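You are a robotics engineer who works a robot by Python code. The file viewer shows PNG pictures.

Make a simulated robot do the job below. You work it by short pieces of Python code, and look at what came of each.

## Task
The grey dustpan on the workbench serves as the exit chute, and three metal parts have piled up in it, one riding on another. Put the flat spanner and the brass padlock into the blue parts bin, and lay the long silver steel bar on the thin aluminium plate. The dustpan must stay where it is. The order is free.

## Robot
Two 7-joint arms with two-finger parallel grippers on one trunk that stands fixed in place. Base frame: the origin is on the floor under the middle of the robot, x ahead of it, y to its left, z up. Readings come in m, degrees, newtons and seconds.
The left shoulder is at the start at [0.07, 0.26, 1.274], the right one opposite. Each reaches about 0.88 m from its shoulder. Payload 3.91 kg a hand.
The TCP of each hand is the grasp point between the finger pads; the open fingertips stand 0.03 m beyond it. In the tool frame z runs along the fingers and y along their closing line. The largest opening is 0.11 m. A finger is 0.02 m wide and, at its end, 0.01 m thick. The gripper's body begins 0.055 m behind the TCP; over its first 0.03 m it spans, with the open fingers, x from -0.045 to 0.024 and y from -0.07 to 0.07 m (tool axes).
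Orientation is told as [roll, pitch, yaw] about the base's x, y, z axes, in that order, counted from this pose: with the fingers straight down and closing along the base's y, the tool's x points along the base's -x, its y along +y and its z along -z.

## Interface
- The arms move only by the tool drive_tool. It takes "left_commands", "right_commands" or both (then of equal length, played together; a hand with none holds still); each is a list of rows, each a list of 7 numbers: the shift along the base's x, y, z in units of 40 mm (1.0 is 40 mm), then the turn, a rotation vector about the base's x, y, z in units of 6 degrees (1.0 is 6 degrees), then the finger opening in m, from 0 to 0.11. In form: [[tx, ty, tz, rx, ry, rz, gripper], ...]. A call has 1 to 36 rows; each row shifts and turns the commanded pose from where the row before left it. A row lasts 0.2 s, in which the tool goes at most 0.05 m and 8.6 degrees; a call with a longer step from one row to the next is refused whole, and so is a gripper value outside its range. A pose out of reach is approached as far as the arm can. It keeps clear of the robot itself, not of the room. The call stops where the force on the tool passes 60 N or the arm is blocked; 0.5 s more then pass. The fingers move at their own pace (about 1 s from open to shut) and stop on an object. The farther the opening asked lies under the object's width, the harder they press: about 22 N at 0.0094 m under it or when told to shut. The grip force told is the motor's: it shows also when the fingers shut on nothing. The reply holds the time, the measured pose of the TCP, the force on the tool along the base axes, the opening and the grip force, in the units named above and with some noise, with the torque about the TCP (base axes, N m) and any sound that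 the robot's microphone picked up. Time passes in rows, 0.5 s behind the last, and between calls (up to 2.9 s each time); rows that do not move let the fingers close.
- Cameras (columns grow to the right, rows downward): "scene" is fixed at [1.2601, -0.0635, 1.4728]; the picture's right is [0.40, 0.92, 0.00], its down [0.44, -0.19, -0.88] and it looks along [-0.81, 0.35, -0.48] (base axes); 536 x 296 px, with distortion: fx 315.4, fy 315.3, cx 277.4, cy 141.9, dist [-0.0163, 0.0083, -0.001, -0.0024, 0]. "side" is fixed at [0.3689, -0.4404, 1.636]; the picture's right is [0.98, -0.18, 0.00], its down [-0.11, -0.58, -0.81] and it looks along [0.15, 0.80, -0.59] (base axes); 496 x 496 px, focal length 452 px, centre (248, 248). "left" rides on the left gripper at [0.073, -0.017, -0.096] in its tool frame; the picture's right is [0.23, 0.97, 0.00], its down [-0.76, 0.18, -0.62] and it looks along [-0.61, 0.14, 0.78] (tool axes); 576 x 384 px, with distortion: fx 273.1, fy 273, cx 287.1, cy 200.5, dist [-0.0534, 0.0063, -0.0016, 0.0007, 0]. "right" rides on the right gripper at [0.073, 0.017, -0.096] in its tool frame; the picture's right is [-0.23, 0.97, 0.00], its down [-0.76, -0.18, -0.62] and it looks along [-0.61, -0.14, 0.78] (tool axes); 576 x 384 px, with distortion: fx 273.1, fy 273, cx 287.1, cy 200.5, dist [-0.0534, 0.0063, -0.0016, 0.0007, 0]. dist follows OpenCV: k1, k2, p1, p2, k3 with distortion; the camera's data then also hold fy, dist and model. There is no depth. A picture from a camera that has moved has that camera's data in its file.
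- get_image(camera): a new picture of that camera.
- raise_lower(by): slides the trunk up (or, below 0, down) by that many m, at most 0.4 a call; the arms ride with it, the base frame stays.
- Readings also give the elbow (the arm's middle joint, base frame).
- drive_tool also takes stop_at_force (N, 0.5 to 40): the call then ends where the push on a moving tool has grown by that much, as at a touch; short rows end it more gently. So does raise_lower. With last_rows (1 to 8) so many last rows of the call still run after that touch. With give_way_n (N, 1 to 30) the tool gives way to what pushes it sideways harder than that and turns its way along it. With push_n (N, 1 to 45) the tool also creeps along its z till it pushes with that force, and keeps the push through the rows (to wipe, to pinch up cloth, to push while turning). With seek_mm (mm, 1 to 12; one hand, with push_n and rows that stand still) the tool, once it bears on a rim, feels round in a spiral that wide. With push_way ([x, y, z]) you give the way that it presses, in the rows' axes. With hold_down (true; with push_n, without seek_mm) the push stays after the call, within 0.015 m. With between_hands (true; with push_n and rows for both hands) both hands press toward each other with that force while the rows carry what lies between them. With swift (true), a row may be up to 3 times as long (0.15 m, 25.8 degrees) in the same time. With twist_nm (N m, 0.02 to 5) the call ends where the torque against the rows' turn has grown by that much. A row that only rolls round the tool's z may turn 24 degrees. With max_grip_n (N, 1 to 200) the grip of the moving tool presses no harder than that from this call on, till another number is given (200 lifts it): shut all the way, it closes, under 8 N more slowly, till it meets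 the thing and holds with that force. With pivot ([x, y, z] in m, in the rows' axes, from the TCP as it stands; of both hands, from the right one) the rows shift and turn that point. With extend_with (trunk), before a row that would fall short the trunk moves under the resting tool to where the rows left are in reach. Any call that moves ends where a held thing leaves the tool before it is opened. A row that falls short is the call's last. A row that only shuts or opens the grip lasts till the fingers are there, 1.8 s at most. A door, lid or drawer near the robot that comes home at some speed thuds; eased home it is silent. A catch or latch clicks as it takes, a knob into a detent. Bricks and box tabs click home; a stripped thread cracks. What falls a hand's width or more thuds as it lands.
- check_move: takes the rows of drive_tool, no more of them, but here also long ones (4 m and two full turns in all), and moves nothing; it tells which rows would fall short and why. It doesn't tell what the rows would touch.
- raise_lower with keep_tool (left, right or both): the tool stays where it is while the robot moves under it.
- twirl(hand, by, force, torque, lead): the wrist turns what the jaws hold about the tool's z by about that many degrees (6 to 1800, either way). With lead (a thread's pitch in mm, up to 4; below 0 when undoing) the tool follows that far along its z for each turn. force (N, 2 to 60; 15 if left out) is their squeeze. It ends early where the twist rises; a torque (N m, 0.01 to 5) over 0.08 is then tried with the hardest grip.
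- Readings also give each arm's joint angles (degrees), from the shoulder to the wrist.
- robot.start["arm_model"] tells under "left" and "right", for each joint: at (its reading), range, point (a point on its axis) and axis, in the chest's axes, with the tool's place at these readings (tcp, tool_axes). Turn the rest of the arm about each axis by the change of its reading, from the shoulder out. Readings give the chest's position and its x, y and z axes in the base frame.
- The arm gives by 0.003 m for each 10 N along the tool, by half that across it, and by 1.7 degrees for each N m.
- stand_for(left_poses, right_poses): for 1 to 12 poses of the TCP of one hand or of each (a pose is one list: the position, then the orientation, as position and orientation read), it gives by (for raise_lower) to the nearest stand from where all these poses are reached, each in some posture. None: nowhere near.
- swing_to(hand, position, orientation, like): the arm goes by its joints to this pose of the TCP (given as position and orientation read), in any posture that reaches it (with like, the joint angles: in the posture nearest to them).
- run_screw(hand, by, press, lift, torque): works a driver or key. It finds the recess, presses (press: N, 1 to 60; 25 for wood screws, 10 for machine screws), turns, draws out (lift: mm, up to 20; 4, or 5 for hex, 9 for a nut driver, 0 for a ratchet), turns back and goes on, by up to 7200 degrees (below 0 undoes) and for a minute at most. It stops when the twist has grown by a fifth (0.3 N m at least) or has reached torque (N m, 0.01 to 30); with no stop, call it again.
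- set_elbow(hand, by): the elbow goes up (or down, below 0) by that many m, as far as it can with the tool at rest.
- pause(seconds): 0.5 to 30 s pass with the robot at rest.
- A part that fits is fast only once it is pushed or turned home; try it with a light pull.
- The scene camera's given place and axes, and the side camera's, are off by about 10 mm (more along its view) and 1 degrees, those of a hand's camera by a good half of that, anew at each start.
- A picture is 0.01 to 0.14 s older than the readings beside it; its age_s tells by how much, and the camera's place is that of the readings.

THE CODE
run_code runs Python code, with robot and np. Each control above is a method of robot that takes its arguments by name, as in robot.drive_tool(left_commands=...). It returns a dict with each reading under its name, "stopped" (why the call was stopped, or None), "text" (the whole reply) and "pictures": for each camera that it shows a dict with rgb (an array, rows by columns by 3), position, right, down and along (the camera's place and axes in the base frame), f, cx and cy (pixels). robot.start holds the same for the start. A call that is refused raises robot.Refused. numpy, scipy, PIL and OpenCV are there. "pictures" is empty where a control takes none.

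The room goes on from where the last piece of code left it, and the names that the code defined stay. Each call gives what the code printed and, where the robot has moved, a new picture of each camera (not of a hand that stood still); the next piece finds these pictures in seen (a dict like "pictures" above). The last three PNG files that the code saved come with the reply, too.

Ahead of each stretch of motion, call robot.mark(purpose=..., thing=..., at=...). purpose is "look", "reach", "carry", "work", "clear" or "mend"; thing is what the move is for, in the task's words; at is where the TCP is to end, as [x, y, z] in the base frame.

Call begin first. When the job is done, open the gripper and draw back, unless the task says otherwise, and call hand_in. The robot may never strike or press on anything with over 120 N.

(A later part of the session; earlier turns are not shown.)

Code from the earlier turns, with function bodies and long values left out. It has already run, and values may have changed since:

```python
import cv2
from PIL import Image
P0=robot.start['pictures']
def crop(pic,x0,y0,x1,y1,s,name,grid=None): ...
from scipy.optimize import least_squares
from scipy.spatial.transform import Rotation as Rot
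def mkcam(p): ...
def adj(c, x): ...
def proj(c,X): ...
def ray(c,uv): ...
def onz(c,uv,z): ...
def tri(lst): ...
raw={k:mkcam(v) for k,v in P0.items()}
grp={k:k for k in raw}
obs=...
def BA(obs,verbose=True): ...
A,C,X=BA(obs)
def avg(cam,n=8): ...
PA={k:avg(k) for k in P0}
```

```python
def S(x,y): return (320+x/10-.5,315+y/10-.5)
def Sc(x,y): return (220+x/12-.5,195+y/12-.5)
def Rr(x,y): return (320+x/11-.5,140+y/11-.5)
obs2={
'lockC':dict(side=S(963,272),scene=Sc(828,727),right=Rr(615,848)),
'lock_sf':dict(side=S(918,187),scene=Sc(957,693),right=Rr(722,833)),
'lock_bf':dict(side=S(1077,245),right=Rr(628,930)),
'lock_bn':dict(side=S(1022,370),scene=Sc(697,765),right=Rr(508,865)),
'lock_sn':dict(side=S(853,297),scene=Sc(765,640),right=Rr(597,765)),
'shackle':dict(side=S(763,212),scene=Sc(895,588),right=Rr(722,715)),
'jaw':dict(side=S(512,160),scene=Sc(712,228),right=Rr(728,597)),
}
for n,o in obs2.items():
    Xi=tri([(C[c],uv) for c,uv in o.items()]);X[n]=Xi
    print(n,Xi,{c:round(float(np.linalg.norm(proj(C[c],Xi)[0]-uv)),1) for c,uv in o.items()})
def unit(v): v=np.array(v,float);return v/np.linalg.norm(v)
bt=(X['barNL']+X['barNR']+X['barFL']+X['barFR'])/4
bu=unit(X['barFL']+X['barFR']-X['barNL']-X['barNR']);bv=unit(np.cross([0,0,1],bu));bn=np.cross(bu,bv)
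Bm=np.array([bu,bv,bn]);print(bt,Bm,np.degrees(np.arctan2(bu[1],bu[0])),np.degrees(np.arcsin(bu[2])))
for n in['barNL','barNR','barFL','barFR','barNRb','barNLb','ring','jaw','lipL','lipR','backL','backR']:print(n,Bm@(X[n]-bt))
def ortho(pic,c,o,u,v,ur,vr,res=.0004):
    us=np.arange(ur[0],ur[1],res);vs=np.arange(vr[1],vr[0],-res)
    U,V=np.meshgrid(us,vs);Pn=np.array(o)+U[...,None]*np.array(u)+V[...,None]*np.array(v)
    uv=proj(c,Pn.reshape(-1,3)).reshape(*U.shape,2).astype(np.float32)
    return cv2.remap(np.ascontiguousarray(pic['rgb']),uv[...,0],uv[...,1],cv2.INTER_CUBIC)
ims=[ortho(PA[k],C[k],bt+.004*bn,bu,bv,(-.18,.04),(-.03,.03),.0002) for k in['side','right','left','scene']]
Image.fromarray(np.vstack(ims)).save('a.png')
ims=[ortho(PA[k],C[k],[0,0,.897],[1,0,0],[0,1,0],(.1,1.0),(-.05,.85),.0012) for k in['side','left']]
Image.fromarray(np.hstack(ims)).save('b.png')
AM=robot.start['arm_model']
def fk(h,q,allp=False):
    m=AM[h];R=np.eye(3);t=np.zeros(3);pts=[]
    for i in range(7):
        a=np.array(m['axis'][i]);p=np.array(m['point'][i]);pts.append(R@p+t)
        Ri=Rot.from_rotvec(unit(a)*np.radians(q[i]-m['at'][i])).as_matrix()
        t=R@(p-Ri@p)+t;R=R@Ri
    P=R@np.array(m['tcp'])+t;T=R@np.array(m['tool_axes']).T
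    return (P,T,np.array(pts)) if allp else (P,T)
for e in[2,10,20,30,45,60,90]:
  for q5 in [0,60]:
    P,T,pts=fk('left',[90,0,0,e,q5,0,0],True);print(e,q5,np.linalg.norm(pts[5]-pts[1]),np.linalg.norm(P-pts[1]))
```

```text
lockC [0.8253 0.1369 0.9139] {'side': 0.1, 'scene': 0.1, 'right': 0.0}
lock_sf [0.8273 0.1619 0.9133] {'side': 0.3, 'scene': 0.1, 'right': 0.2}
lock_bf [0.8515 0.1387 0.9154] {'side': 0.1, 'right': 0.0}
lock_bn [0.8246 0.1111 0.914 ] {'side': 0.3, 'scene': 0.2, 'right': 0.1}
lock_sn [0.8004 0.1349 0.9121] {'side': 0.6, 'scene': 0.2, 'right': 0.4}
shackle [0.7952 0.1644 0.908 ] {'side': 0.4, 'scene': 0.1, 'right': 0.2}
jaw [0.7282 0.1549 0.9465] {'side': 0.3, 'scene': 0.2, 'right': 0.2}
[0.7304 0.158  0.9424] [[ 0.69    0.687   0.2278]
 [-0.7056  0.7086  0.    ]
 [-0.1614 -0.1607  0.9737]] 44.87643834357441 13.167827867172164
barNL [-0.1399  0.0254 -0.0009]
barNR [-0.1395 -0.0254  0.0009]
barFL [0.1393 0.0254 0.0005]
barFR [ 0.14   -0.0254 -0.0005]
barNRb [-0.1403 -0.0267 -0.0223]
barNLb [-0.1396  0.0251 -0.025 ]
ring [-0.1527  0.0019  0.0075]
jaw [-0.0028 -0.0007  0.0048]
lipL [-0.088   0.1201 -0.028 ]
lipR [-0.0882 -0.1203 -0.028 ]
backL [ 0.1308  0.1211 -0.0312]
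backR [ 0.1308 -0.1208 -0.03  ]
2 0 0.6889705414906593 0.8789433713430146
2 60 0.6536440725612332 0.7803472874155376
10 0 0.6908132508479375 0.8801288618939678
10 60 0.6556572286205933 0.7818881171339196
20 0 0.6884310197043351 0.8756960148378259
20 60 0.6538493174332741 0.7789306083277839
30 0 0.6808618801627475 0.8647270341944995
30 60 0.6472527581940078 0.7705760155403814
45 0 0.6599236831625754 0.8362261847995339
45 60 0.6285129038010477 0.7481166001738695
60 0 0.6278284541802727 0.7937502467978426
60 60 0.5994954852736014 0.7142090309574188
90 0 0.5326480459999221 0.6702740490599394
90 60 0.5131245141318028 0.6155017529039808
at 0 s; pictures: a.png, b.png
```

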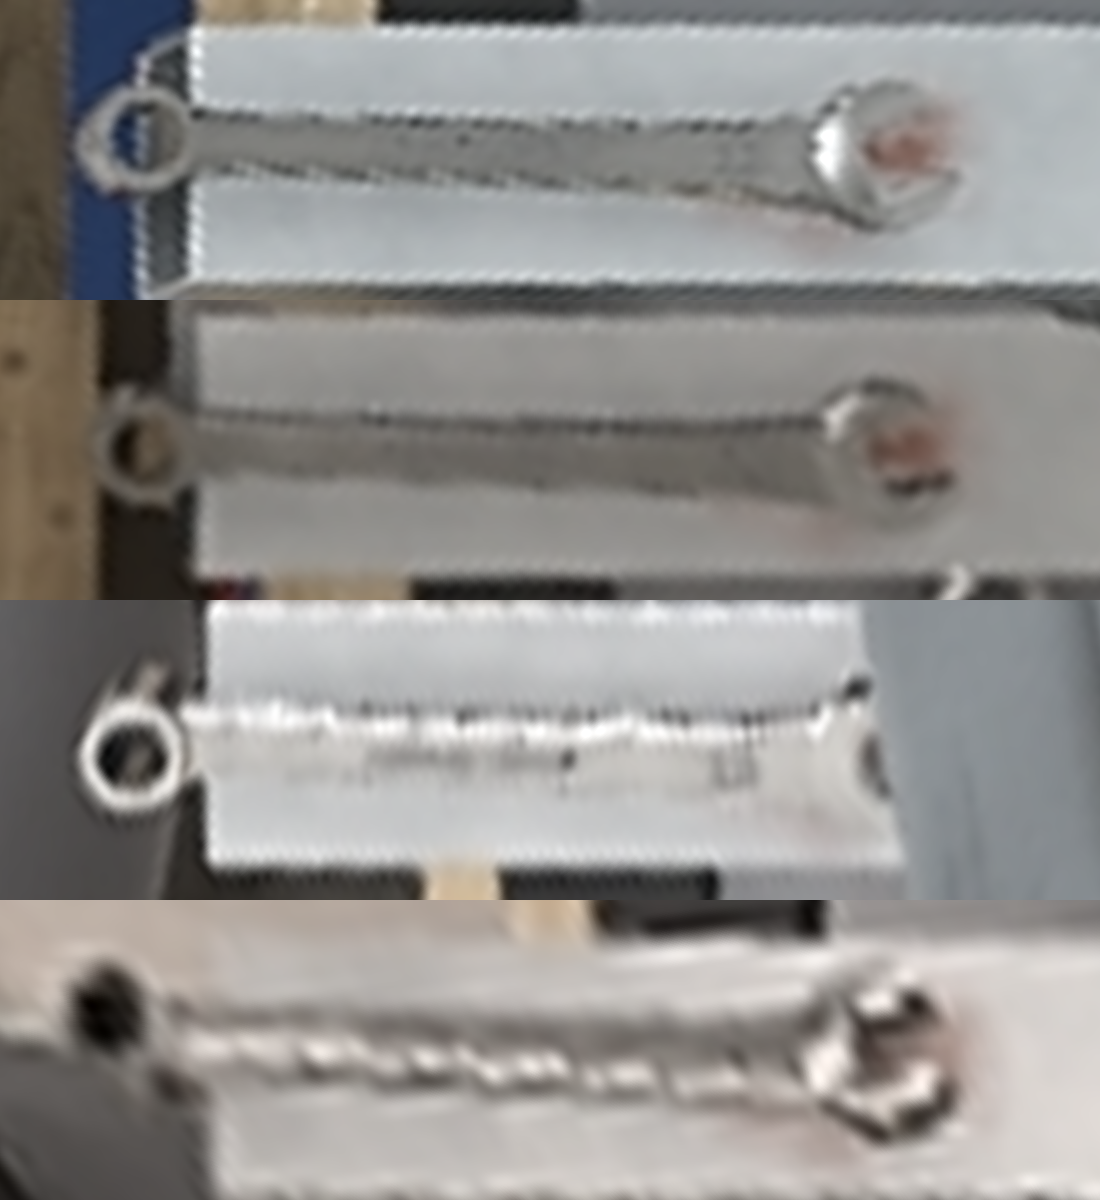

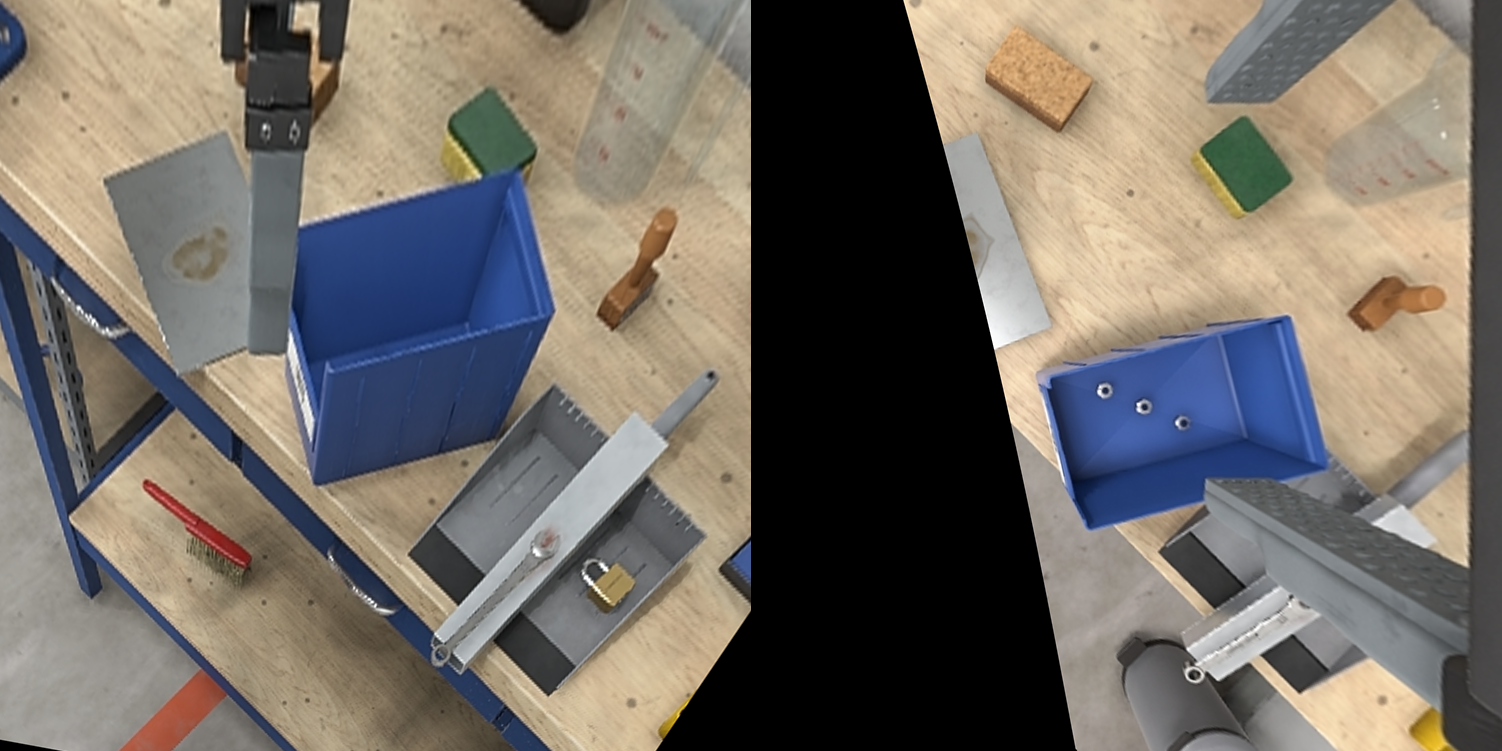

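```python
R0=np.diag([-1.,1,-1])
def o2R(o): return Rot.from_euler('xyz',o,degrees=True).as_matrix()@R0
def R2o(R): return Rot.from_matrix(R@R0).as_euler('xyz',degrees=True)
st=robot.start
def toolcam(c,p,R): return dict(R=c['R']@R,t=R.T@(c['t']-np.array(p)),K=c['K'],d=c['d'])
TL=toolcam(C['left'],st['left_position'],o2R(st['left_orientation']));TLr=toolcam(raw['left'],st['left_position'],o2R(st['left_orientation']))
print(TL['t'],TLr['t'],TLr['R'])
crop(PA['left'],0,100,290,384,4,'a.png',20)
crop(PA['left'],330,140,576,384,4,'b.png',20)
crop(PA['side'],80,80,260,295,5,'c.png',10)
for T in(TL,TLr):
    print(proj(T,[[.01,-.055,.03],[-.01,-.055,.03],[.01,.055,.03],[-.01,.055,.03]]))
    for uv in[(91,211),(476,271)]: print(onz(T,uv,-.055))
```

```text
[ 0.0723 -0.0174 -0.1016] [ 0.0731 -0.0178 -0.0979] [[ 0.2259  0.9742  0.0005]
 [-0.7605  0.1766 -0.6248]
 [-0.6088  0.1408  0.7808]]
[[189.1732 115.2776]
 [188.7312 149.7943]
 [391.5207 159.8301]
 [376.2805 188.0348]]
[ 0.0212 -0.0538 -0.055 ]
[ 0.0228  0.0488 -0.055 ]
[[184.7788 122.2647]
 [184.6855 157.0074]
 [390.6849 165.624 ]
 [375.4264 193.9205]]
[ 0.0273 -0.0503 -0.055 ]
[ 0.0276  0.0437 -0.055 ]
at 0 s; pictures: a.png, b.png, c.png
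```

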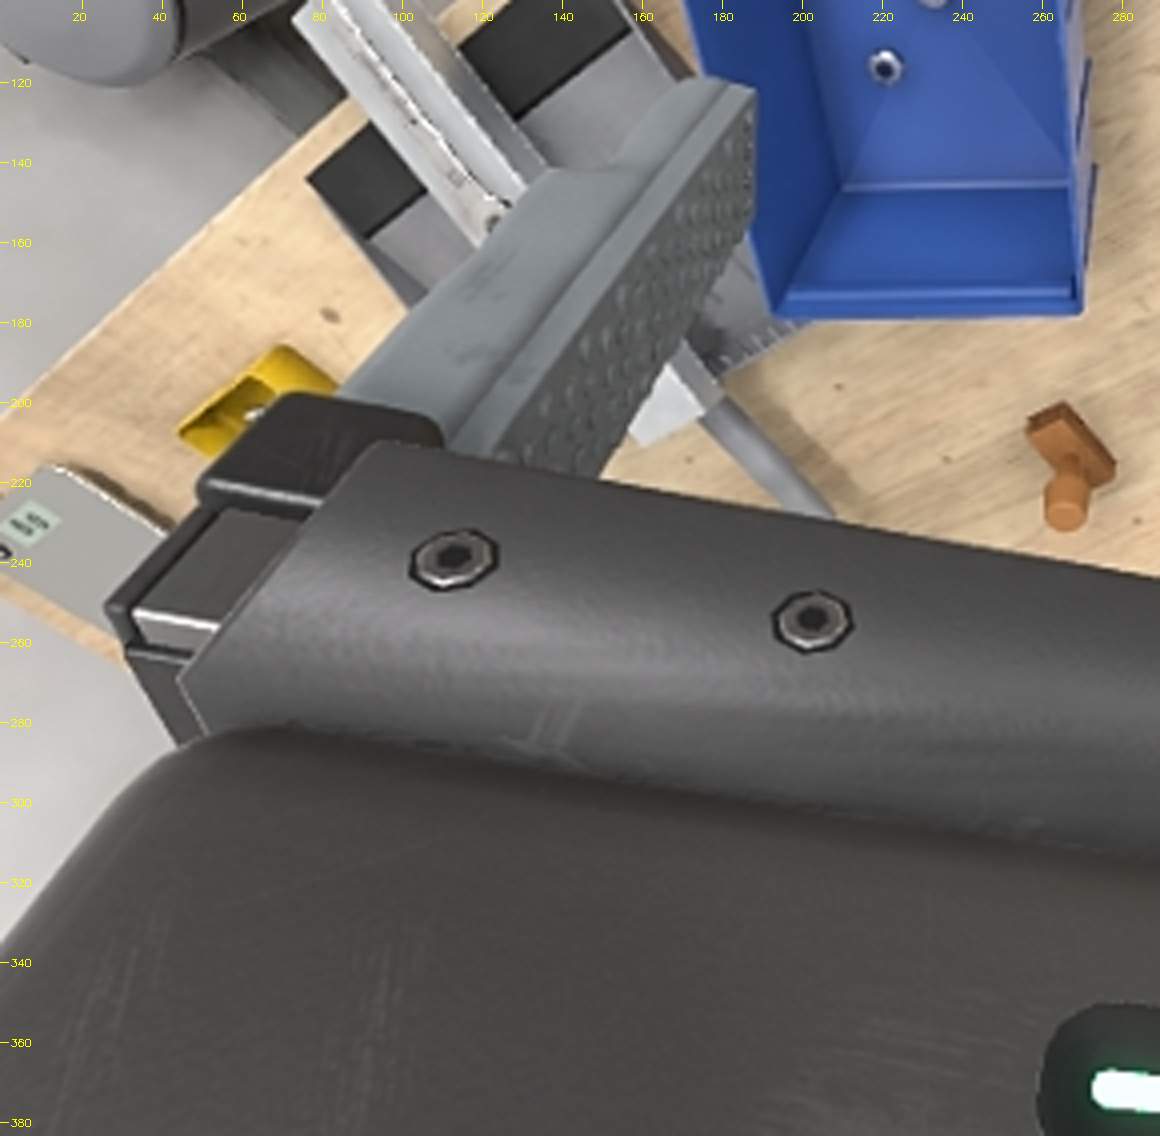

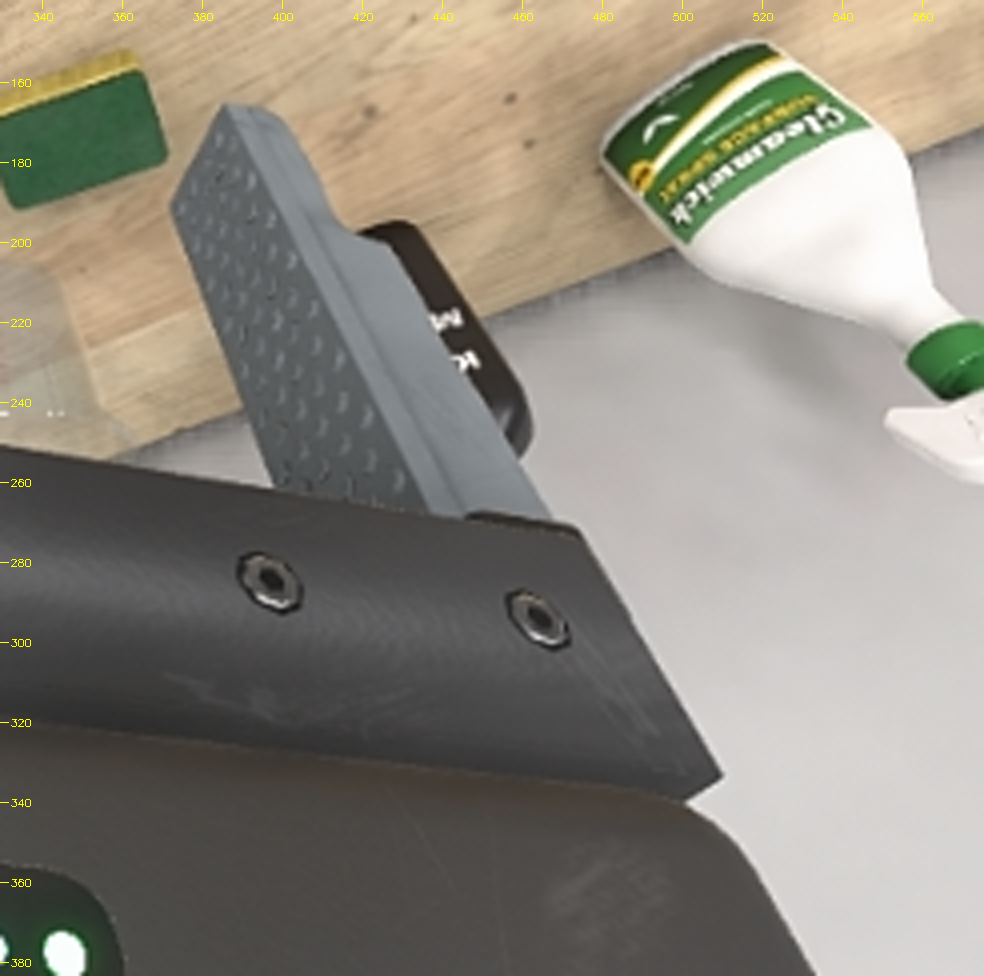

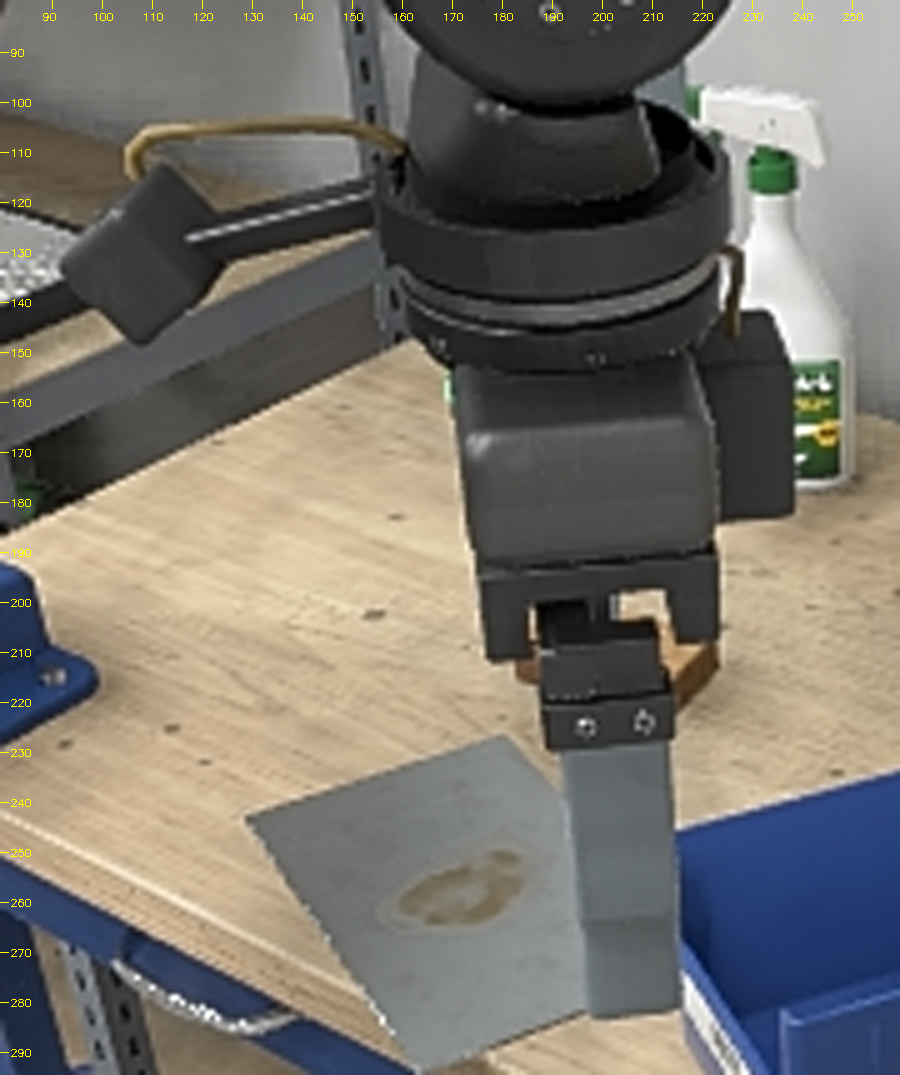

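```python
sp=bt-0.072*bu
poses={
'span':(sp+0.031*bn,[0,-13.2,44.5]),
'bin':([.567,.363,.935],[0,0,14]),
'bar':(bt+0.006*bn,[0,-13.2,45]),
'barup':(bt+np.array([0,0,.13]),[0,-5,45]),
'plate':([.341,.546,.93],[0,0,111]),
}
for tilt,roll in[(30,0),(35,0),(40,0),(30,8),(25,12)]:
    o=[roll,-tilt,-44.5];poses[f'lock{tilt}_{roll}']=(np.array([.8255,.137,.906])-0.026*o2R(o)[:,2],o)
for n,(p,o) in poses.items():
    r=robot.stand_for(left_poses=[list(map(float,p))+o]);print(n,np.array(p),o2R(o)[:,2],r['text'])
def ik(h,p,R,q0,chest,w=.0005):
    lo,hi=np.array(AM[h]['range']).T
    def f(q):
        P,T=fk(h,q);return np.r_[(P+chest-p),.2*Rot.from_matrix(T@R.T).as_rotvec(),w*np.radians(q-q0)]
    s=least_squares(f,np.clip(q0,lo+.01,hi-.01),bounds=(lo,hi));return s.x,np.linalg.norm(s.fun[:6])
def rows_to(p0,Ra,p1,Rb,g,n=1):
    d=(np.array(p1)-p0)/.04/n;rv=np.degrees(Rot.from_matrix(Rb@Ra.T).as_rotvec())/6/n
    return [[*map(float,d),*map(float,rv),float(g)] for i in range(n)]
p=np.array(st['left_position']);R=o2R(st['left_orientation'])
r=robot.check_move(left_commands=rows_to(p,R,sp+.11*bn,o2R([0,-13.2,44.5]),.04,14)+rows_to(sp+.11*bn,R,sp+.03*bn,R,.04,4));print(r)
print('vise',tri([(C['side'],(98,216)),(C['scene'],(359,102))]),onz(C['side'],(66,234),.895),onz(C['scene'],(332,100),.895))
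print('edge',onz(C['side'],(177,290),.895),onz(C['side'],(364,386),.895))
```

```text
span [0.6757 0.1036 0.9562] [ 0.1629  0.1601 -0.9736] by: 0.0
bin [0.567 0.363 0.935] [ 0.  0. -1.] by: 0.0
bar [0.7294 0.1571 0.9483] [ 0.1615  0.1615 -0.9736] by: -0.1
barup [0.7304 0.158  1.0724] [ 0.0616  0.0616 -0.9962] by: None
plate [0.341 0.546 0.93 ] [ 0.  0. -1.] by: 0.0
lock30_0 [0.8162 0.1461 0.9285] [ 0.3566 -0.3505 -0.866 ] by: None
lock35_0 [0.8149 0.1475 0.9273] [ 0.4091 -0.402  -0.8192] by: None
lock40_0 [0.8136 0.1487 0.9259] [ 0.4585 -0.4505 -0.766 ] by: None
lock30_8 [0.8138 0.1434 0.9283] [ 0.4507 -0.2478 -0.8576] by: None
lock25_12 [0.814  0.1407 0.929 ] [ 0.4406 -0.1415 -0.8865] by: None
{'stopped': None, 'text': 'left hand would fall short: row 7, 8, 9, 10, 11, 12, 13, 14 (row 7: joint 2, 5, 7 at its end (1 is at the shoulder); short by 0.03 m and 3.0 degrees; another posture of the arm reaches the last pose; with extend_with the robot looks for a place from which the rows are in reach)', 'left hand would fall short': 'row 7, 8, 9, 10, 11, 12, 13, 14 (row 7: joint 2, 5, 7 at its end (1 is at the shoulder); short by 0.03 m and 3.0 degrees; another posture of the arm reaches the last pose; with extend_with the robot looks for a place from which the rows are in reach)', 'pictures': {}}
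vise [0.1247 0.8131 0.8948] [0.0446 0.7167 0.895 ] [0.0426 0.7185 0.895 ]
edge [0.3459 0.413  0.895 ] [0.6859 0.0652 0.895 ]
at 0 s; pictures: scene, side
```

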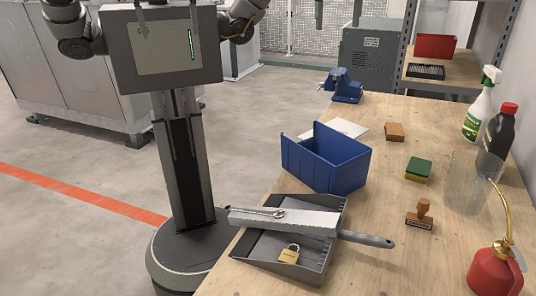

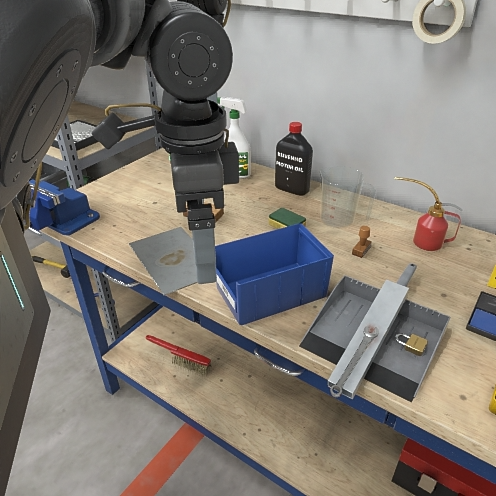

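```python
def rod(a,th):
    K=np.array([[0,-a[2],a[1]],[a[2],0,-a[0]],[-a[1],a[0],0]]);return np.eye(3)+np.sin(th)*K+(1-np.cos(th))*K@K
AMn={h:dict(a=np.array([unit(a) for a in AM[h]['axis']]),p=np.array(AM[h]['point']),at=np.array(AM[h]['at']),tcp=np.array(AM[h]['tcp']),T=Rot.from_matrix(np.array(AM[h]['tool_axes']).T).as_matrix(),lo=np.array(AM[h]['range'])[:,0],hi=np.array(AM[h]['range'])[:,1]) for h in AM}
def fkj(h,q):
    m=AMn[h];R=np.eye(3);t=np.zeros(3);pts=[];ax=[]
    for i in range(7):
        pts.append(R@m['p'][i]+t);ax.append(R@m['a'][i]);Ri=rod(m['a'][i],np.radians(q[i]-m['at'][i]));t=R@(m['p'][i]-Ri@m['p'][i])+t;R=R@Ri
    P=R@m['tcp']+t;pts=np.array(pts);ax=np.array(ax)
    return P,R@m['T'],pts,np.vstack([np.cross(ax,P-pts).T,ax.T])
def ik(h,p,R,q0,cz,mar=2,it=80):
    m=AMn[h];q=np.clip(np.array(q0,float),m['lo']+mar,m['hi']-mar);ch=np.array([0,0,cz]);W=np.array([1,1,1,.2,.2,.2])
    for i in range(it):
        P,T,pts,J=fkj(h,q);e=W*np.r_[p-ch-P,Rot.from_matrix(R@T.T).as_rotvec()];n=np.linalg.norm(e)
        if n<1e-4:break
        J=J*W[:,None];free=np.ones(7)
        for k in range(3):
            Jf=J*free;dq=np.degrees(Jf.T@np.linalg.solve(Jf@Jf.T+(1e-5+.02*n)*np.eye(6),e))
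            bad=((q<=m['lo']+mar+1e-6)&(dq<0))|((q>=m['hi']-mar-1e-6)&(dq>0))
            if not bad.any():break
            free[bad]=0
        q=np.clip(q+dq*min(1,20/np.abs(dq).max()),m['lo']+mar,m['hi']-mar)
    return q,n,pts+ch
rng=np.random.default_rng(0)
def sols(h,p,o,cz,N=30):
    out=[ik(h,np.array(p),o2R(o),rng.uniform(AMn[h]['lo'],AMn[h]['hi']),cz) for i in range(N)]
    return sorted(out,key=lambda s:(round(s[1],3),-s[2][3][2]))
import time;t0=time.time()
for n,(p,o) in poses.items():
    ss=sols('left',p,o,1.17);ok=[s for s in ss if s[1]<1e-3]
    print(n,len(ok))
    for s in (ok[:10] or ss[:2]):print('  ',np.round(s[0]),round(s[1],4),s[2][3],s[2][4],round(np.linalg.norm(s[2][5]-s[2][1]),3))
print(time.time()-t0)
```

```text
0.1645 1.1916] 0.644
   [ 88.  -5. -27.   4. -69. -72. 123.] 0.0 [0.4458 0.2095 1.186 ] [0.6785 0.1939 1.1656] 0.644
   [ 85. -19.   3.   4.  69. -72.  -6.] 0.0 [0.4306 0.1415 1.1722] [0.6499 0.0665 1.1397] 0.644
   [ 85. -19.   3.   4.  69. -72.  -6.] 0.0 [0.4306 0.1415 1.1721] [0.6499 0.0665 1.1397] 0.644
   [ 77.  -5.  -5.  24. -67. -97. 118.] 0.0 [0.4444 0.2253 1.1184] [0.6768 0.2008 1.1324] 0.644
   [ 77.  -5.  -4.  25. -67. -98. 117.] 0.0 [0.4438 0.2249 1.1148] [0.6761 0.2005 1.1308] 0.644
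   [  69.   -8.  -31.   40.   51. -107.   16.] 0.0001 [0.4264 0.1884 1.0609] [0.6388 0.0959 1.0946] 0.644
   [  66.   -7.  -28.   47.   36. -109.   30.] 0.0 [0.423  0.2025 1.0431] [0.6329 0.1126 1.0946] 0.644
   [  66.   -7.   -3.   48.  -34. -109.   85.] 0.0 [0.4241 0.2097 1.043 ] [0.6468 0.178  1.1077] 0.644
   [  66.   -6.  -28.   48.   35. -109.   31.] 0.0 [0.4228 0.203  1.0423] [0.6327 0.1136 1.0947] 0.644
barup 11
   [  96.   -5.    4.    4.  -50. -100.   99.] 0.0 [0.4419 0.2301 1.2397] [0.6748 0.209  1.2491] 0.665
   [  94.   -5.    7.    9.  -51. -104.  100.] 0.0 [0.4443 0.2297 1.2249] [0.6767 0.2091 1.244 ] 0.665
   [  90.  -13.  -19.   16.   50. -110.   10.] 0.0 [0.4371 0.1677 1.1976] [0.6608 0.1062 1.2292] 0.665
   [  88.   -7.   13.   20.  -49. -113.   97.] 0.0 [0.447  0.2211 1.1896] [0.6765 0.2047 1.233 ] 0.665
   [  88.   -7.   13.   21.  -48. -113.   97.] 0.0 [0.447  0.2201 1.1871] [0.6762 0.2041 1.2323] 0.665
   [  88.   -7.   13.   21.  -48. -113.   96.] 0.0001 [0.447  0.2201 1.187 ] [0.6761 0.204  1.2323] 0.665
   [  88.  -11.  -22.   21.   48. -113.   12.] 0.0 [0.4395 0.1743 1.1838] [0.6606 0.1099 1.2255] 0.665
   [  88.  -11.  -22.   21.   48. -113.   12.] 0.0 [0.4395 0.1743 1.1837] [0.6606 0.1099 1.2255] 0.665
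   [  88.  -11.  -22.   21.   48. -113.   12.] 0.0 [0.4395 0.1743 1.1837] [0.6606 0.1099 1.2255] 0.665
   [  88.  -11.  -22.   21.   48. -113.   12.] 0.0 [0.4395 0.1743 1.1837] [0.6606 0.1099 1.2255] 0.665
plate 15
   [ 146.   32.  144.  121.   -2.   14. -116.] 0.0001 [0.2653 0.476  1.4136] [0.3284 0.5327 1.1954] 0.397
   [ 144.   30.  143.  121.    1.   14. -115.] 0.0 [0.2739 0.4678 1.4136] [0.3284 0.5328 1.1954] 0.397
   [ -16.  105.    5.  119.  -73.    7. -126.] 0.0 [0.1275 0.6242 1.2601] [0.3355 0.5375 1.1969] 0.397
   [ -16.  104.    7.  119.  -75.    7. -126.] 0.0 [0.1265 0.6259 1.2539] [0.3357 0.5378 1.1969] 0.397
   [ -17.  103.    9.  119.  -76.    7. -127.] 0.0 [0.1256 0.6273 1.2478] [0.336  0.5381 1.197 ] 0.397
   [ -17.  103.    9.  119.  -76.    7. -127.] 0.0 [0.1256 0.6275 1.2474] [0.336  0.5382 1.197 ] 0.397
   [ 102.    7.   97.  119.   77.    7. -104.] 0.0 [0.4342 0.3351 1.246 ] [0.3335 0.5407 1.197 ] 0.397
   [  99.    7.   93.  118.   82.    6. -104.] 0.0 [0.438  0.3336 1.2268] [0.3345 0.5415 1.1971] 0.397
   [ -22.  100.   17.  118.  -82.    6. -127.] 0.0 [0.1237 0.6315 1.2262] [0.3369 0.5393 1.1971] 0.397
   [ -22.  100.   17.  118.  -82.    6. -127.] 0.0001 [0.1238 0.6315 1.2262] [0.3369 0.5393 1.1971] 0.397
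lock30_0 15
   [  91.   -2. -143.   15.  -23.   50.  109.] 0.0 [0.4476 0.2286 1.1489] [0.679  0.2018 1.1258] 0.685
   [ 83.  -8.  31.   6.  23. -63. -71.] 0.0 [0.4474 0.2265 1.148 ] [0.6762 0.1923 1.1123] 0.685
   [  90.   -2. -143.   14.  -24.   51.  109.] 0.0 [0.4472 0.2255 1.1455] [0.679  0.2006 1.1255] 0.685
   [ 81.  -2.  11.   4. -22. -62. -25.] 0.0 [0.4485 0.2533 1.1431] [0.677  0.2428 1.0935] 0.685
   [  90.   -3. -143.   12.  -24.   52.  108.] 0.0 [0.4467 0.2228 1.1424] [0.679  0.1997 1.1249] 0.685
   [  90.   -3. -143.   12.  -24.   52.  108.] 0.0 [0.4467 0.2228 1.1423] [0.679  0.1997 1.1249] 0.685
   [  90.   -3. -143.   12.  -24.   52.  108.] 0.0 [0.4467 0.2227 1.1423] [0.679  0.1996 1.1249] 0.685
   [  89.   -3. -143.   12.  -24.   52.  108.] 0.0 [0.4465 0.2218 1.1411] [0.6789 0.1993 1.1246] 0.685
   [ 80.  -9.  30.  12.  24. -67. -72.] 0.0001 [0.445  0.2156 1.1317] [0.6763 0.1887 1.1086] 0.685
   [ 79.  -2.  11.   9. -24. -64. -22.] 0.0001 [0.4473 0.2523 1.1296] [0.6778 0.2447 1.0899] 0.685
lock35_0 11
   [  93.    5. -128.   29.  -29.   37.  100.] 0.0001 [0.4494 0.2678 1.1701] [0.6751 0.2208 1.1296] 0.674
   [  91.    4. -123.   24.  -35.   36.   93.] 0.0 [0.4494 0.2573 1.1624] [0.6781 0.2172 1.1328] 0.674
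   [ 84.  -8.  51.   5.  40. -53. -94.] 0.0 [0.4482 0.2336 1.1523] [0.6775 0.1961 1.124 ] 0.674
   [  89.    0. -120.   14.  -41.   39.   86.] 0.0001 [0.4482 0.2345 1.1508] [0.6805 0.2112 1.1345] 0.674
   [  89.    0. -120.   14.  -40.   39.   86.] 0.0 [0.4482 0.2345 1.1507] [0.6805 0.2112 1.1344] 0.674
   [ 80.   1.   2.   6. -40. -53.  -7.] 0.0 [0.4478 0.2681 1.1348] [0.6767 0.2723 1.0861] 0.674
   [ 80.   1.   2.   6. -40. -53.  -7.] 0.0001 [0.4478 0.2682 1.1345] [0.6767 0.2725 1.0861] 0.674
   [ 80.   1.   2.   6. -40. -53.  -7.] 0.0 [0.4477 0.2681 1.1344] [0.6767 0.2723 1.086 ] 0.674
   [  87.   -4. -125.    4.  -39.   47.   86.] 0.0 [0.444  0.2077 1.1323] [0.678  0.203  1.1286] 0.674
   [ 79. -12.  41.  20.  38. -64. -91.] 0.0 [0.4416 0.2017 1.1194] [0.6751 0.1871 1.1115] 0.674
lock40_0 9
   [  92.   11. -119.   37.  -30.   28.   95.] 0.0001 [0.4471 0.3024 1.1689] [0.6683 0.2412 1.1223] 0.664
   [  91.   10. -114.   35.  -33.   27.   90.] 0.0 [0.4474 0.2999 1.1643] [0.6704 0.2408 1.1246] 0.665
   [  89.    9. -105.   30.  -41.   24.   81.] 0.0 [0.4479 0.2922 1.1562] [0.6747 0.2411 1.1288] 0.665
   [  86.   -5.   75.    4.   50.  -38. -115.] 0.0001 [0.449  0.2558 1.1515] [0.6796 0.2206 1.1317] 0.665
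   [ 87.   4. -92.  14. -51.  22.  64.] 0.0001 [0.4488 0.2528 1.1484] [0.6822 0.241  1.1348] 0.664
   [ 80.   3. -12.   5. -51. -38.   6.] 0.0 [0.4477 0.2755 1.1365] [0.6762 0.291  1.0879] 0.665
   [ 80.   3. -12.   5. -51. -38.   6.] 0.0 [0.4477 0.2756 1.1363] [0.6762 0.291  1.0878] 0.665
   [  80.  -13.   57.   24.   47.  -57. -109.] 0.0001 [0.4413 0.1977 1.1222] [0.6753 0.1979 1.1171] 0.664
   [ 67. -14.  33.  41.  16. -76. -71.] 0.0 [0.4222 0.185  1.0502] [0.6546 0.2052 1.0695] 0.665
lock30_8 16
   [  97.    2. -140.   36.  -27.   30.  111.] 0.0001 [0.4486 0.2536 1.1956] [0.6658 0.1884 1.1374] 0.667
   [  92.    0. -119.   23.  -45.   26.   88.] 0.0 [0.4487 0.2351 1.1696] [0.6756 0.1819 1.1476] 0.667
   [ 86. -10.  52.   4.  48. -42. -98.] 0.0 [0.4469 0.2156 1.1631] [0.6734 0.1621 1.1382] 0.667
   [  90.   -3. -116.   14.  -49.   27.   82.] 0.0001 [0.4466 0.2144 1.1594] [0.6777 0.1785 1.1489] 0.667
   [  90.   -3. -116.   14.  -49.   27.   82.] 0.0 [0.4466 0.2141 1.1592] [0.6777 0.1783 1.1489] 0.667
   [ 83.  -1. -25.   5. -48. -42.  15.] 0.0001 [0.4488 0.2434 1.1537] [0.68   0.2455 1.1172] 0.667
   [ 83.  -1. -25.   5. -48. -42.  15.] 0.0 [0.4488 0.2436 1.1535] [0.68   0.2456 1.1171] 0.667
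   [ 83.  -0. -25.   5. -48. -42.  15.] 0.0 [0.4488 0.2436 1.1534] [0.68   0.2456 1.117 ] 0.667
   [ 80.   1. -20.  13. -49. -48.  16.] 0.0 [0.4474 0.2538 1.1309] [0.6805 0.2488 1.1098] 0.667
   [ 78. -16.  35.  23.  45. -59. -92.] 0.0 [0.4363 0.1757 1.1174] [0.6688 0.1488 1.1187] 0.667
lock25_12 17
   [  92.   -7. -135.   15.  -44.   34.   95.] 0.0 [0.4435 0.1938 1.1585] [0.6723 0.1462 1.1442] 0.671
   [  92.   -7. -135.   15.  -44.   34.   95.] 0.0 [0.4435 0.1935 1.1582] [0.6723 0.1461 1.1442] 0.671
   [  92.   -8.  145.   15.   44.   34. -166.] 0.0004 [0.4477 0.2254 1.1566] [0.6807 0.2108 1.1388] 0.67
   [  92.   -8.  145.   15.   44.   34. -166.] 0.0004 [0.4477 0.2254 1.1566] [0.6807 0.2108 1.1388] 0.67
   [ 84.  -3. -25.   5. -44. -49.  13.] 0.0 [0.4479 0.2283 1.1559] [0.6793 0.2209 1.1212] 0.671
   [ 80. -15.  28.  15.  44. -56. -85.] 0.0 [0.4384 0.176  1.1347] [0.6674 0.1291 1.1215] 0.671
   [  88.  -10. -141.    4.  -43.   43.   96.] 0.0 [0.4374 0.1725 1.1327] [0.6692 0.1395 1.1359] 0.671
   [ 76. -15.  20.  22.  40. -63. -79.] 0.0 [0.4336 0.1695 1.1095] [0.6642 0.1291 1.11  ] 0.671
   [ 75. -15.  19.  24.  39. -65. -78.] 0.0 [0.4328 0.1693 1.1054] [0.6635 0.1296 1.108 ] 0.671
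   [ 75.  -2. -13.  23. -40. -64.   7.] 0.0 [0.443  0.2427 1.102 ] [0.6762 0.223  1.1008] 0.671
4.012476682662964
at 0 s; pictures: none, as the robot has not moved
```

```python
def flip(o): return list(R2o(o2R(o)@np.diag([-1,-1,1.])))
for tilt,roll in[(45,0),(50,0),(55,0),(35,10),(40,10),(45,10),(30,15),(35,15),(40,15),(25,20),(30,20),(35,20),(20,30)]:
    o=[roll,-tilt,-44.5];p=np.array([.8255,.137,.906])-0.026*o2R(o)[:,2];w=p-.19*o2R(o)[:,2]
    print(tilt,roll,round(np.linalg.norm((w-[.07,.26,0])[:2]),3),round(w[2],3),robot.stand_for(left_poses=[list(map(float,p))+o])['text'],robot.stand_for(left_poses=[list(map(float,p))+list(map(float,flip(o)))])['text'])
q0=np.array(st['left_joint angles'])
for cz in(1.274,1.17):
  for o in([0,-13.2,44.5],flip([0,-13.2,44.5])):
    q1,e,pts=ik('left',sp+.13*bn,o2R(o),[100,5,-130,45,-40,60,10 if o[2]<0 else 160],cz);print(cz,np.round(o),np.round(q1),e,pts[3])
    for s in np.linspace(0,1,9):
        P,T,pts,J=fkj('left',q0+(q1-q0)*s);print('   ',P+[0,0,cz],T[:,2],pts[3]+[0,0,cz])
```

```text
45 0 0.647 1.059 by: -0.2 by: -0.2
50 0 0.638 1.045 by: -0.2 by: -0.2
55 0 0.629 1.03 by: -0.2 by: -0.2
35 10 0.645 1.08 by: -0.2 by: -0.2
40 10 0.634 1.069 by: -0.2 by: -0.2
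45 10 0.624 1.056 by: -0.2 by: -0.2
30 15 0.648 1.087 by: -0.2 by: -0.2
35 15 0.636 1.077 by: -0.2 by: -0.2
40 15 0.624 1.066 by: -0.2 by: -0.2
25 20 0.653 1.09 by: -0.2 by: -0.2
30 20 0.64 1.082 by: -0.2 by: -0.2
35 20 0.628 1.072 by: -0.2 by: -0.2
20 30 0.653 1.082 by: -0.2 by: -0.2
1.274 [  0. -13.  44.] [  96.  -21. -140.   16.  -82.   41.  170.] 0.025939744219492633 [0.4166 0.1058 1.2876]
    [0.444  0.4505 1.3426] [ 0.0005  0.0003 -1.    ] [0.1905 0.4576 1.575 ]
    [0.3835 0.6066 1.2861] [ 0.1765 -0.2642 -0.9482] [0.1112 0.5663 1.4945]
    [0.34   0.6675 1.1379] [ 0.2724 -0.5019 -0.8209] [0.0814 0.6283 1.3655]
    [0.3494 0.6162 0.9716] [ 0.2358 -0.7067 -0.6671] [0.1176 0.634  1.2305]
    [0.3961 0.489  0.8553] [ 0.0531 -0.8337 -0.5496] [0.2076 0.5845 1.1333]
    [0.4514 0.3488 0.809 ] [-0.2152 -0.8081 -0.5483] [0.3171 0.4899 1.1005]
    [0.5137 0.2414 0.8219] [-0.4067 -0.5838 -0.7027] [0.4056 0.3664 1.1324]
    [0.5969 0.1663 0.8961] [-0.3265 -0.2082 -0.922 ] [0.4425 0.2327 1.2064]
    [0.6791 0.0845 1.0508] [ 0.0869  0.1657 -0.9823] [0.4166 0.1058 1.2876]
1.274 [   0.   13. -136.] [ 111.   -8. -137.   62.  -59.   29.   26.] 4.569885444035505e-07 [0.4249 0.1833 1.3847]
    [0.444  0.4505 1.3426] [ 0.0005  0.0003 -1.    ] [0.1905 0.4576 1.575 ]
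    [0.3849 0.587  1.2913] [ 0.1675 -0.2264 -0.9595] [0.1042 0.56   1.5042]
    [0.3571 0.6331 1.1637] [ 0.2602 -0.4591 -0.8494] [0.0704 0.6228 1.3858]
    [0.3877 0.5776 1.0269] [ 0.2342 -0.6686 -0.7058] [0.1057 0.6377 1.2624]
    [0.4514 0.4486 0.9387] [ 0.0776 -0.7975 -0.5984] [0.1978 0.6042 1.1779]
    [0.5078 0.2993 0.9104] [-0.1462 -0.7796 -0.609 ] [0.3114 0.5291 1.1586]
    [0.5466 0.1807 0.9205] [-0.2902 -0.5796 -0.7615] [0.4049 0.4244 1.2045]
    [0.592  0.1155 0.9595] [-0.1981 -0.23   -0.9528] [0.4465 0.3045 1.292 ]
    [0.6597 0.0877 1.0526] [ 0.1629  0.1601 -0.9736] [0.4249 0.1833 1.3847]
1.17 [  0. -13.  44.] [ 108.  -21. -145.   22.  -82.   61.  170.] 0.029667439107884094 [0.4054 0.1076 1.2616]
    [0.444  0.4505 1.2386] [ 0.0005  0.0003 -1.    ] [0.1905 0.4576 1.471 ]
    [0.3796 0.5977 1.1882] [ 0.1829 -0.3059 -0.9343] [0.1053 0.5665 1.3913]
    [0.3446 0.6487 1.0507] [ 0.2986 -0.5778 -0.7596] [0.0765 0.6284 1.2614]
    [0.3712 0.5913 0.903 ] [ 0.2738 -0.7911 -0.547 ] [0.1208 0.634  1.1296]
    [0.4347 0.461  0.8104] [ 0.0921 -0.9145 -0.3939] [0.2215 0.5842 1.0437]
    [0.4978 0.317  0.7872] [-0.1811 -0.9007 -0.3948] [0.3374 0.4897 1.0295]
    [0.5538 0.2041 0.8176] [-0.3875 -0.7125 -0.585 ] [0.4234 0.3668 1.0821]
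    [0.6152 0.1263 0.9004] [-0.3371 -0.3719 -0.8649] [0.4486 0.2339 1.1711]
    [0.6644 0.0508 1.0501] [ 0.0433  0.0105 -0.999 ] [0.407  0.1076 1.2556]
1.17 [   0.   13. -136.] [ 121.  -10. -139.   60.  -62.   41.   22.] 5.452223760139516e-07 [0.3975 0.1731 1.3411]
    [0.444  0.4505 1.2386] [ 0.0005  0.0003 -1.    ] [0.1905 0.4576 1.471 ]
    [0.3821 0.5844 1.1936] [ 0.1819 -0.254  -0.9499] [0.099  0.5609 1.3997]
    [0.3585 0.6262 1.0723] [ 0.2882 -0.5096 -0.8107] [0.0662 0.6237 1.2788]
    [0.3989 0.5666 0.9471] [ 0.26   -0.7293 -0.6328] [0.1089 0.6374 1.157 ]
    [0.4713 0.4354 0.8763] [ 0.0856 -0.8569 -0.5084] [0.21   0.6016 1.0821]
    [0.5306 0.2865 0.866 ] [-0.1579 -0.8321 -0.5317] [0.3275 0.5239 1.0802]
    [0.5674 0.1708 0.8907] [-0.3081 -0.6231 -0.7189] [0.4147 0.4168 1.1455]
    [0.6069 0.1103 0.9433] [-0.2064 -0.259  -0.9436] [0.4401 0.2951 1.2466]
    [0.6597 0.0877 1.0526] [ 0.1629  0.1601 -0.9736] [0.3975 0.1731 1.3411]
at 0 s; pictures: scene, side
```

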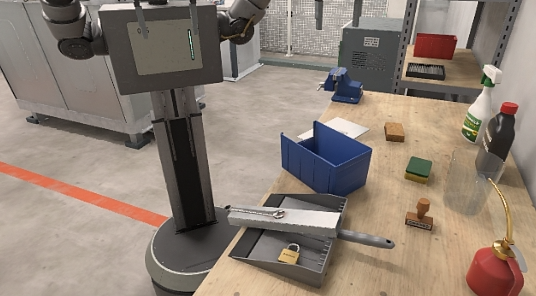

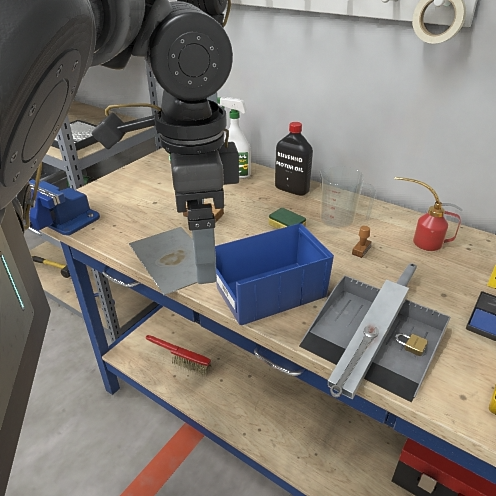

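```python
oS=flip([0,-13.2,44.3]);RS=o2R(oS);print(oS)
pS=np.array(st['left_position'])
def evalswing(q1,p1):
    mz=9;md=0;mt=9
    for s in np.linspace(0,1,25):
        P,T,pts,J=fkj('left',q0+(q1-q0)*s);P=P+[0,0,1.274];d=p1-pS;t=np.clip((P-pS)@d/(d@d),0,1)
        md=max(md,np.linalg.norm(P-pS-t*d));mz=min(mz,P[2])
    return round(mz,3),round(md,3)
for p1 in[sp+.16*bn+[0,0,.11],np.array([.62,.15,1.2]),np.array([.58,.22,1.2]),np.array([.55,.3,1.2]),np.array([.5,.38,1.2])]:
    ss=[s for s in sols('left',p1,oS,1.274,60) if s[1]<1e-3]
    ev=sorted([(evalswing(s[0],p1),np.round(s[0]).tolist()) for s in ss],key=lambda a:a[0][1]);print(p1)
    for e in ev[:7]:print('   ',e)
```

```text
[np.float64(0.0), np.float64(13.199999999999994), np.float64(-135.7)]
code9:22: RuntimeWarning: divide by zero encountered in scalar divide
  q=np.clip(q+dq*min(1,20/np.abs(dq).max()),m['lo']+mar,m['hi']-mar)
[0.6549 0.0829 1.1918]
    ((np.float64(0.989), np.float64(0.318)), [127.0, -12.0, -145.0, 61.0, -56.0, 48.0, 26.0])
    ((np.float64(0.989), np.float64(0.318)), [127.0, -12.0, -145.0, 61.0, -56.0, 48.0, 26.0])
    ((np.float64(0.976), np.float64(0.336)), [119.0, -10.0, -128.0, 50.0, -79.0, 37.0, 8.0])
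    ((np.float64(0.974), np.float64(0.338)), [119.0, -10.0, -126.0, 48.0, -82.0, 35.0, 6.0])
    ((np.float64(0.974), np.float64(0.338)), [118.0, -10.0, -126.0, 48.0, -82.0, 34.0, 6.0])
    ((np.float64(0.974), np.float64(0.338)), [118.0, -10.0, -126.0, 48.0, -82.0, 34.0, 6.0])
    ((np.float64(0.974), np.float64(0.338)), [118.0, -10.0, -126.0, 48.0, -82.0, 34.0, 6.0])
[0.62 0.15 1.2 ]
    ((np.float64(1.031), np.float64(0.282)), [134.0, -2.0, -145.0, 81.0, -50.0, 41.0, 31.0])
    ((np.float64(1.032), np.float64(0.283)), [134.0, -1.0, -143.0, 81.0, -53.0, 40.0, 29.0])
    ((np.float64(1.032), np.float64(0.284)), [132.0, 1.0, -139.0, 79.0, -59.0, 38.0, 26.0])
    ((np.float64(1.032), np.float64(0.284)), [131.0, 1.0, -136.0, 79.0, -61.0, 37.0, 25.0])
    ((np.float64(1.031), np.float64(0.287)), [129.0, 3.0, -131.0, 77.0, -68.0, 34.0, 22.0])
    ((np.float64(1.03), np.float64(0.29)), [126.0, 4.0, -125.0, 75.0, -75.0, 30.0, 18.0])
    ((np.float64(1.029), np.float64(0.293)), [124.0, 5.0, -121.0, 74.0, -79.0, 27.0, 16.0])
[0.58 0.22 1.2 ]
    ((np.float64(1.057), np.float64(0.271)), [126.0, 18.0, -118.0, 91.0, -80.0, 22.0, 20.0])
    ((np.float64(1.057), np.float64(0.271)), [126.0, 19.0, -117.0, 91.0, -81.0, 21.0, 20.0])
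    ((np.float64(1.057), np.float64(0.272)), [126.0, 19.0, -116.0, 91.0, -82.0, 21.0, 20.0])
    ((np.float64(1.057), np.float64(0.272)), [126.0, 19.0, -116.0, 91.0, -82.0, 21.0, 20.0])
    ((np.float64(1.057), np.float64(0.272)), [126.0, 19.0, -116.0, 91.0, -82.0, 21.0, 20.0])
    ((np.float64(1.057), np.float64(0.272)), [126.0, 19.0, -116.0, 91.0, -82.0, 21.0, 20.0])
    ((np.float64(1.057), np.float64(0.272)), [126.0, 19.0, -116.0, 91.0, -82.0, 21.0, 20.0])
[0.55 0.3  1.2 ]
    ((np.float64(1.058), np.float64(0.262)), [142.0, 21.0, -145.0, 104.0, -56.0, 27.0, 24.0])
    ((np.float64(1.062), np.float64(0.263)), [138.0, 25.0, -136.0, 103.0, -66.0, 25.0, 21.0])
    ((np.float64(1.068), np.float64(0.266)), [130.0, 30.0, -120.0, 101.0, -81.0, 19.0, 18.0])
    ((np.float64(1.068), np.float64(0.266)), [130.0, 31.0, -119.0, 101.0, -82.0, 19.0, 17.0])
    ((np.float64(1.068), np.float64(0.266)), [129.0, 31.0, -119.0, 101.0, -82.0, 19.0, 17.0])
    ((np.float64(1.068), np.float64(0.266)), [129.0, 31.0, -119.0, 101.0, -82.0, 19.0, 17.0])
    ((np.float64(1.068), np.float64(0.266)), [129.0, 31.0, -119.0, 101.0, -82.0, 19.0, 17.0])
[0.5  0.38 1.2 ]
    ((np.float64(1.2), np.float64(0.008)), [-42.0, 137.0, 53.0, 112.0, -81.0, 18.0, 14.0])
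    ((np.float64(1.2), np.float64(0.013)), [-34.0, 143.0, 38.0, 113.0, -67.0, 21.0, 16.0])
    ((np.float64(1.2), np.float64(0.014)), [-32.0, 145.0, 33.0, 113.0, -63.0, 22.0, 17.0])
    ((np.float64(1.2), np.float64(0.014)), [-32.0, 145.0, 33.0, 113.0, -63.0, 22.0, 17.0])
    ((np.float64(1.2), np.float64(0.014)), [-32.0, 145.0, 33.0, 113.0, -63.0, 22.0, 17.0])
    ((np.float64(1.2), np.float64(0.014)), [-32.0, 145.0, 33.0, 113.0, -63.0, 22.0, 17.0])
    ((np.float64(1.2), np.float64(0.014)), [-32.0, 145.0, 33.0, 113.0, -63.0, 22.0, 17.0])
at 0 s; pictures: none, as the robot has not moved
```

```python
L=lambda v:[float(a) for a in v]
def show(r):
    global last
    last=r
    print('stopped:',r['stopped'],'| t',r.get('clock'))
    for k in['left_position','left_orientation','left_contact_force','left_moment','left_width','left_finger_force','left_joint angles','left_elbow','chest position']:print('  ',k,r.get(k))
    for k in r:
        if k not in st and k!='text':print('  *',k,r[k])
p1=sp+.16*bn+[0,0,.11]
robot.mark(purpose='reach',thing='flat spanner',at=L(p1))
try:
    r=robot.swing_to(hand='left',position=L(p1),orientation=L(oS),like=[123,-11,-136,56,-67,42,17]);show(r)
except robot.Refused as e: print('refused',e)
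```

```text
stopped: None | t 7.0
   left_position [0.6559, 0.083, 1.1914]
   left_orientation [-0.3, 13.4, -135.8]
   left_contact_force [-0.1, 1.0, -0.1]
   left_moment [0.0, 0.0, 0.01]
   left_width 0.1101
   left_finger_force 0.0
   left_joint angles [123.0, -11.3, -137.0, 55.7, -68.6, 43.3, 16.3]
   left_elbow [0.3889, 0.1672, 1.4527]
   chest position [0.0013, -0.0015, 1.2742]
at 7 s; pictures: scene, left, side
```

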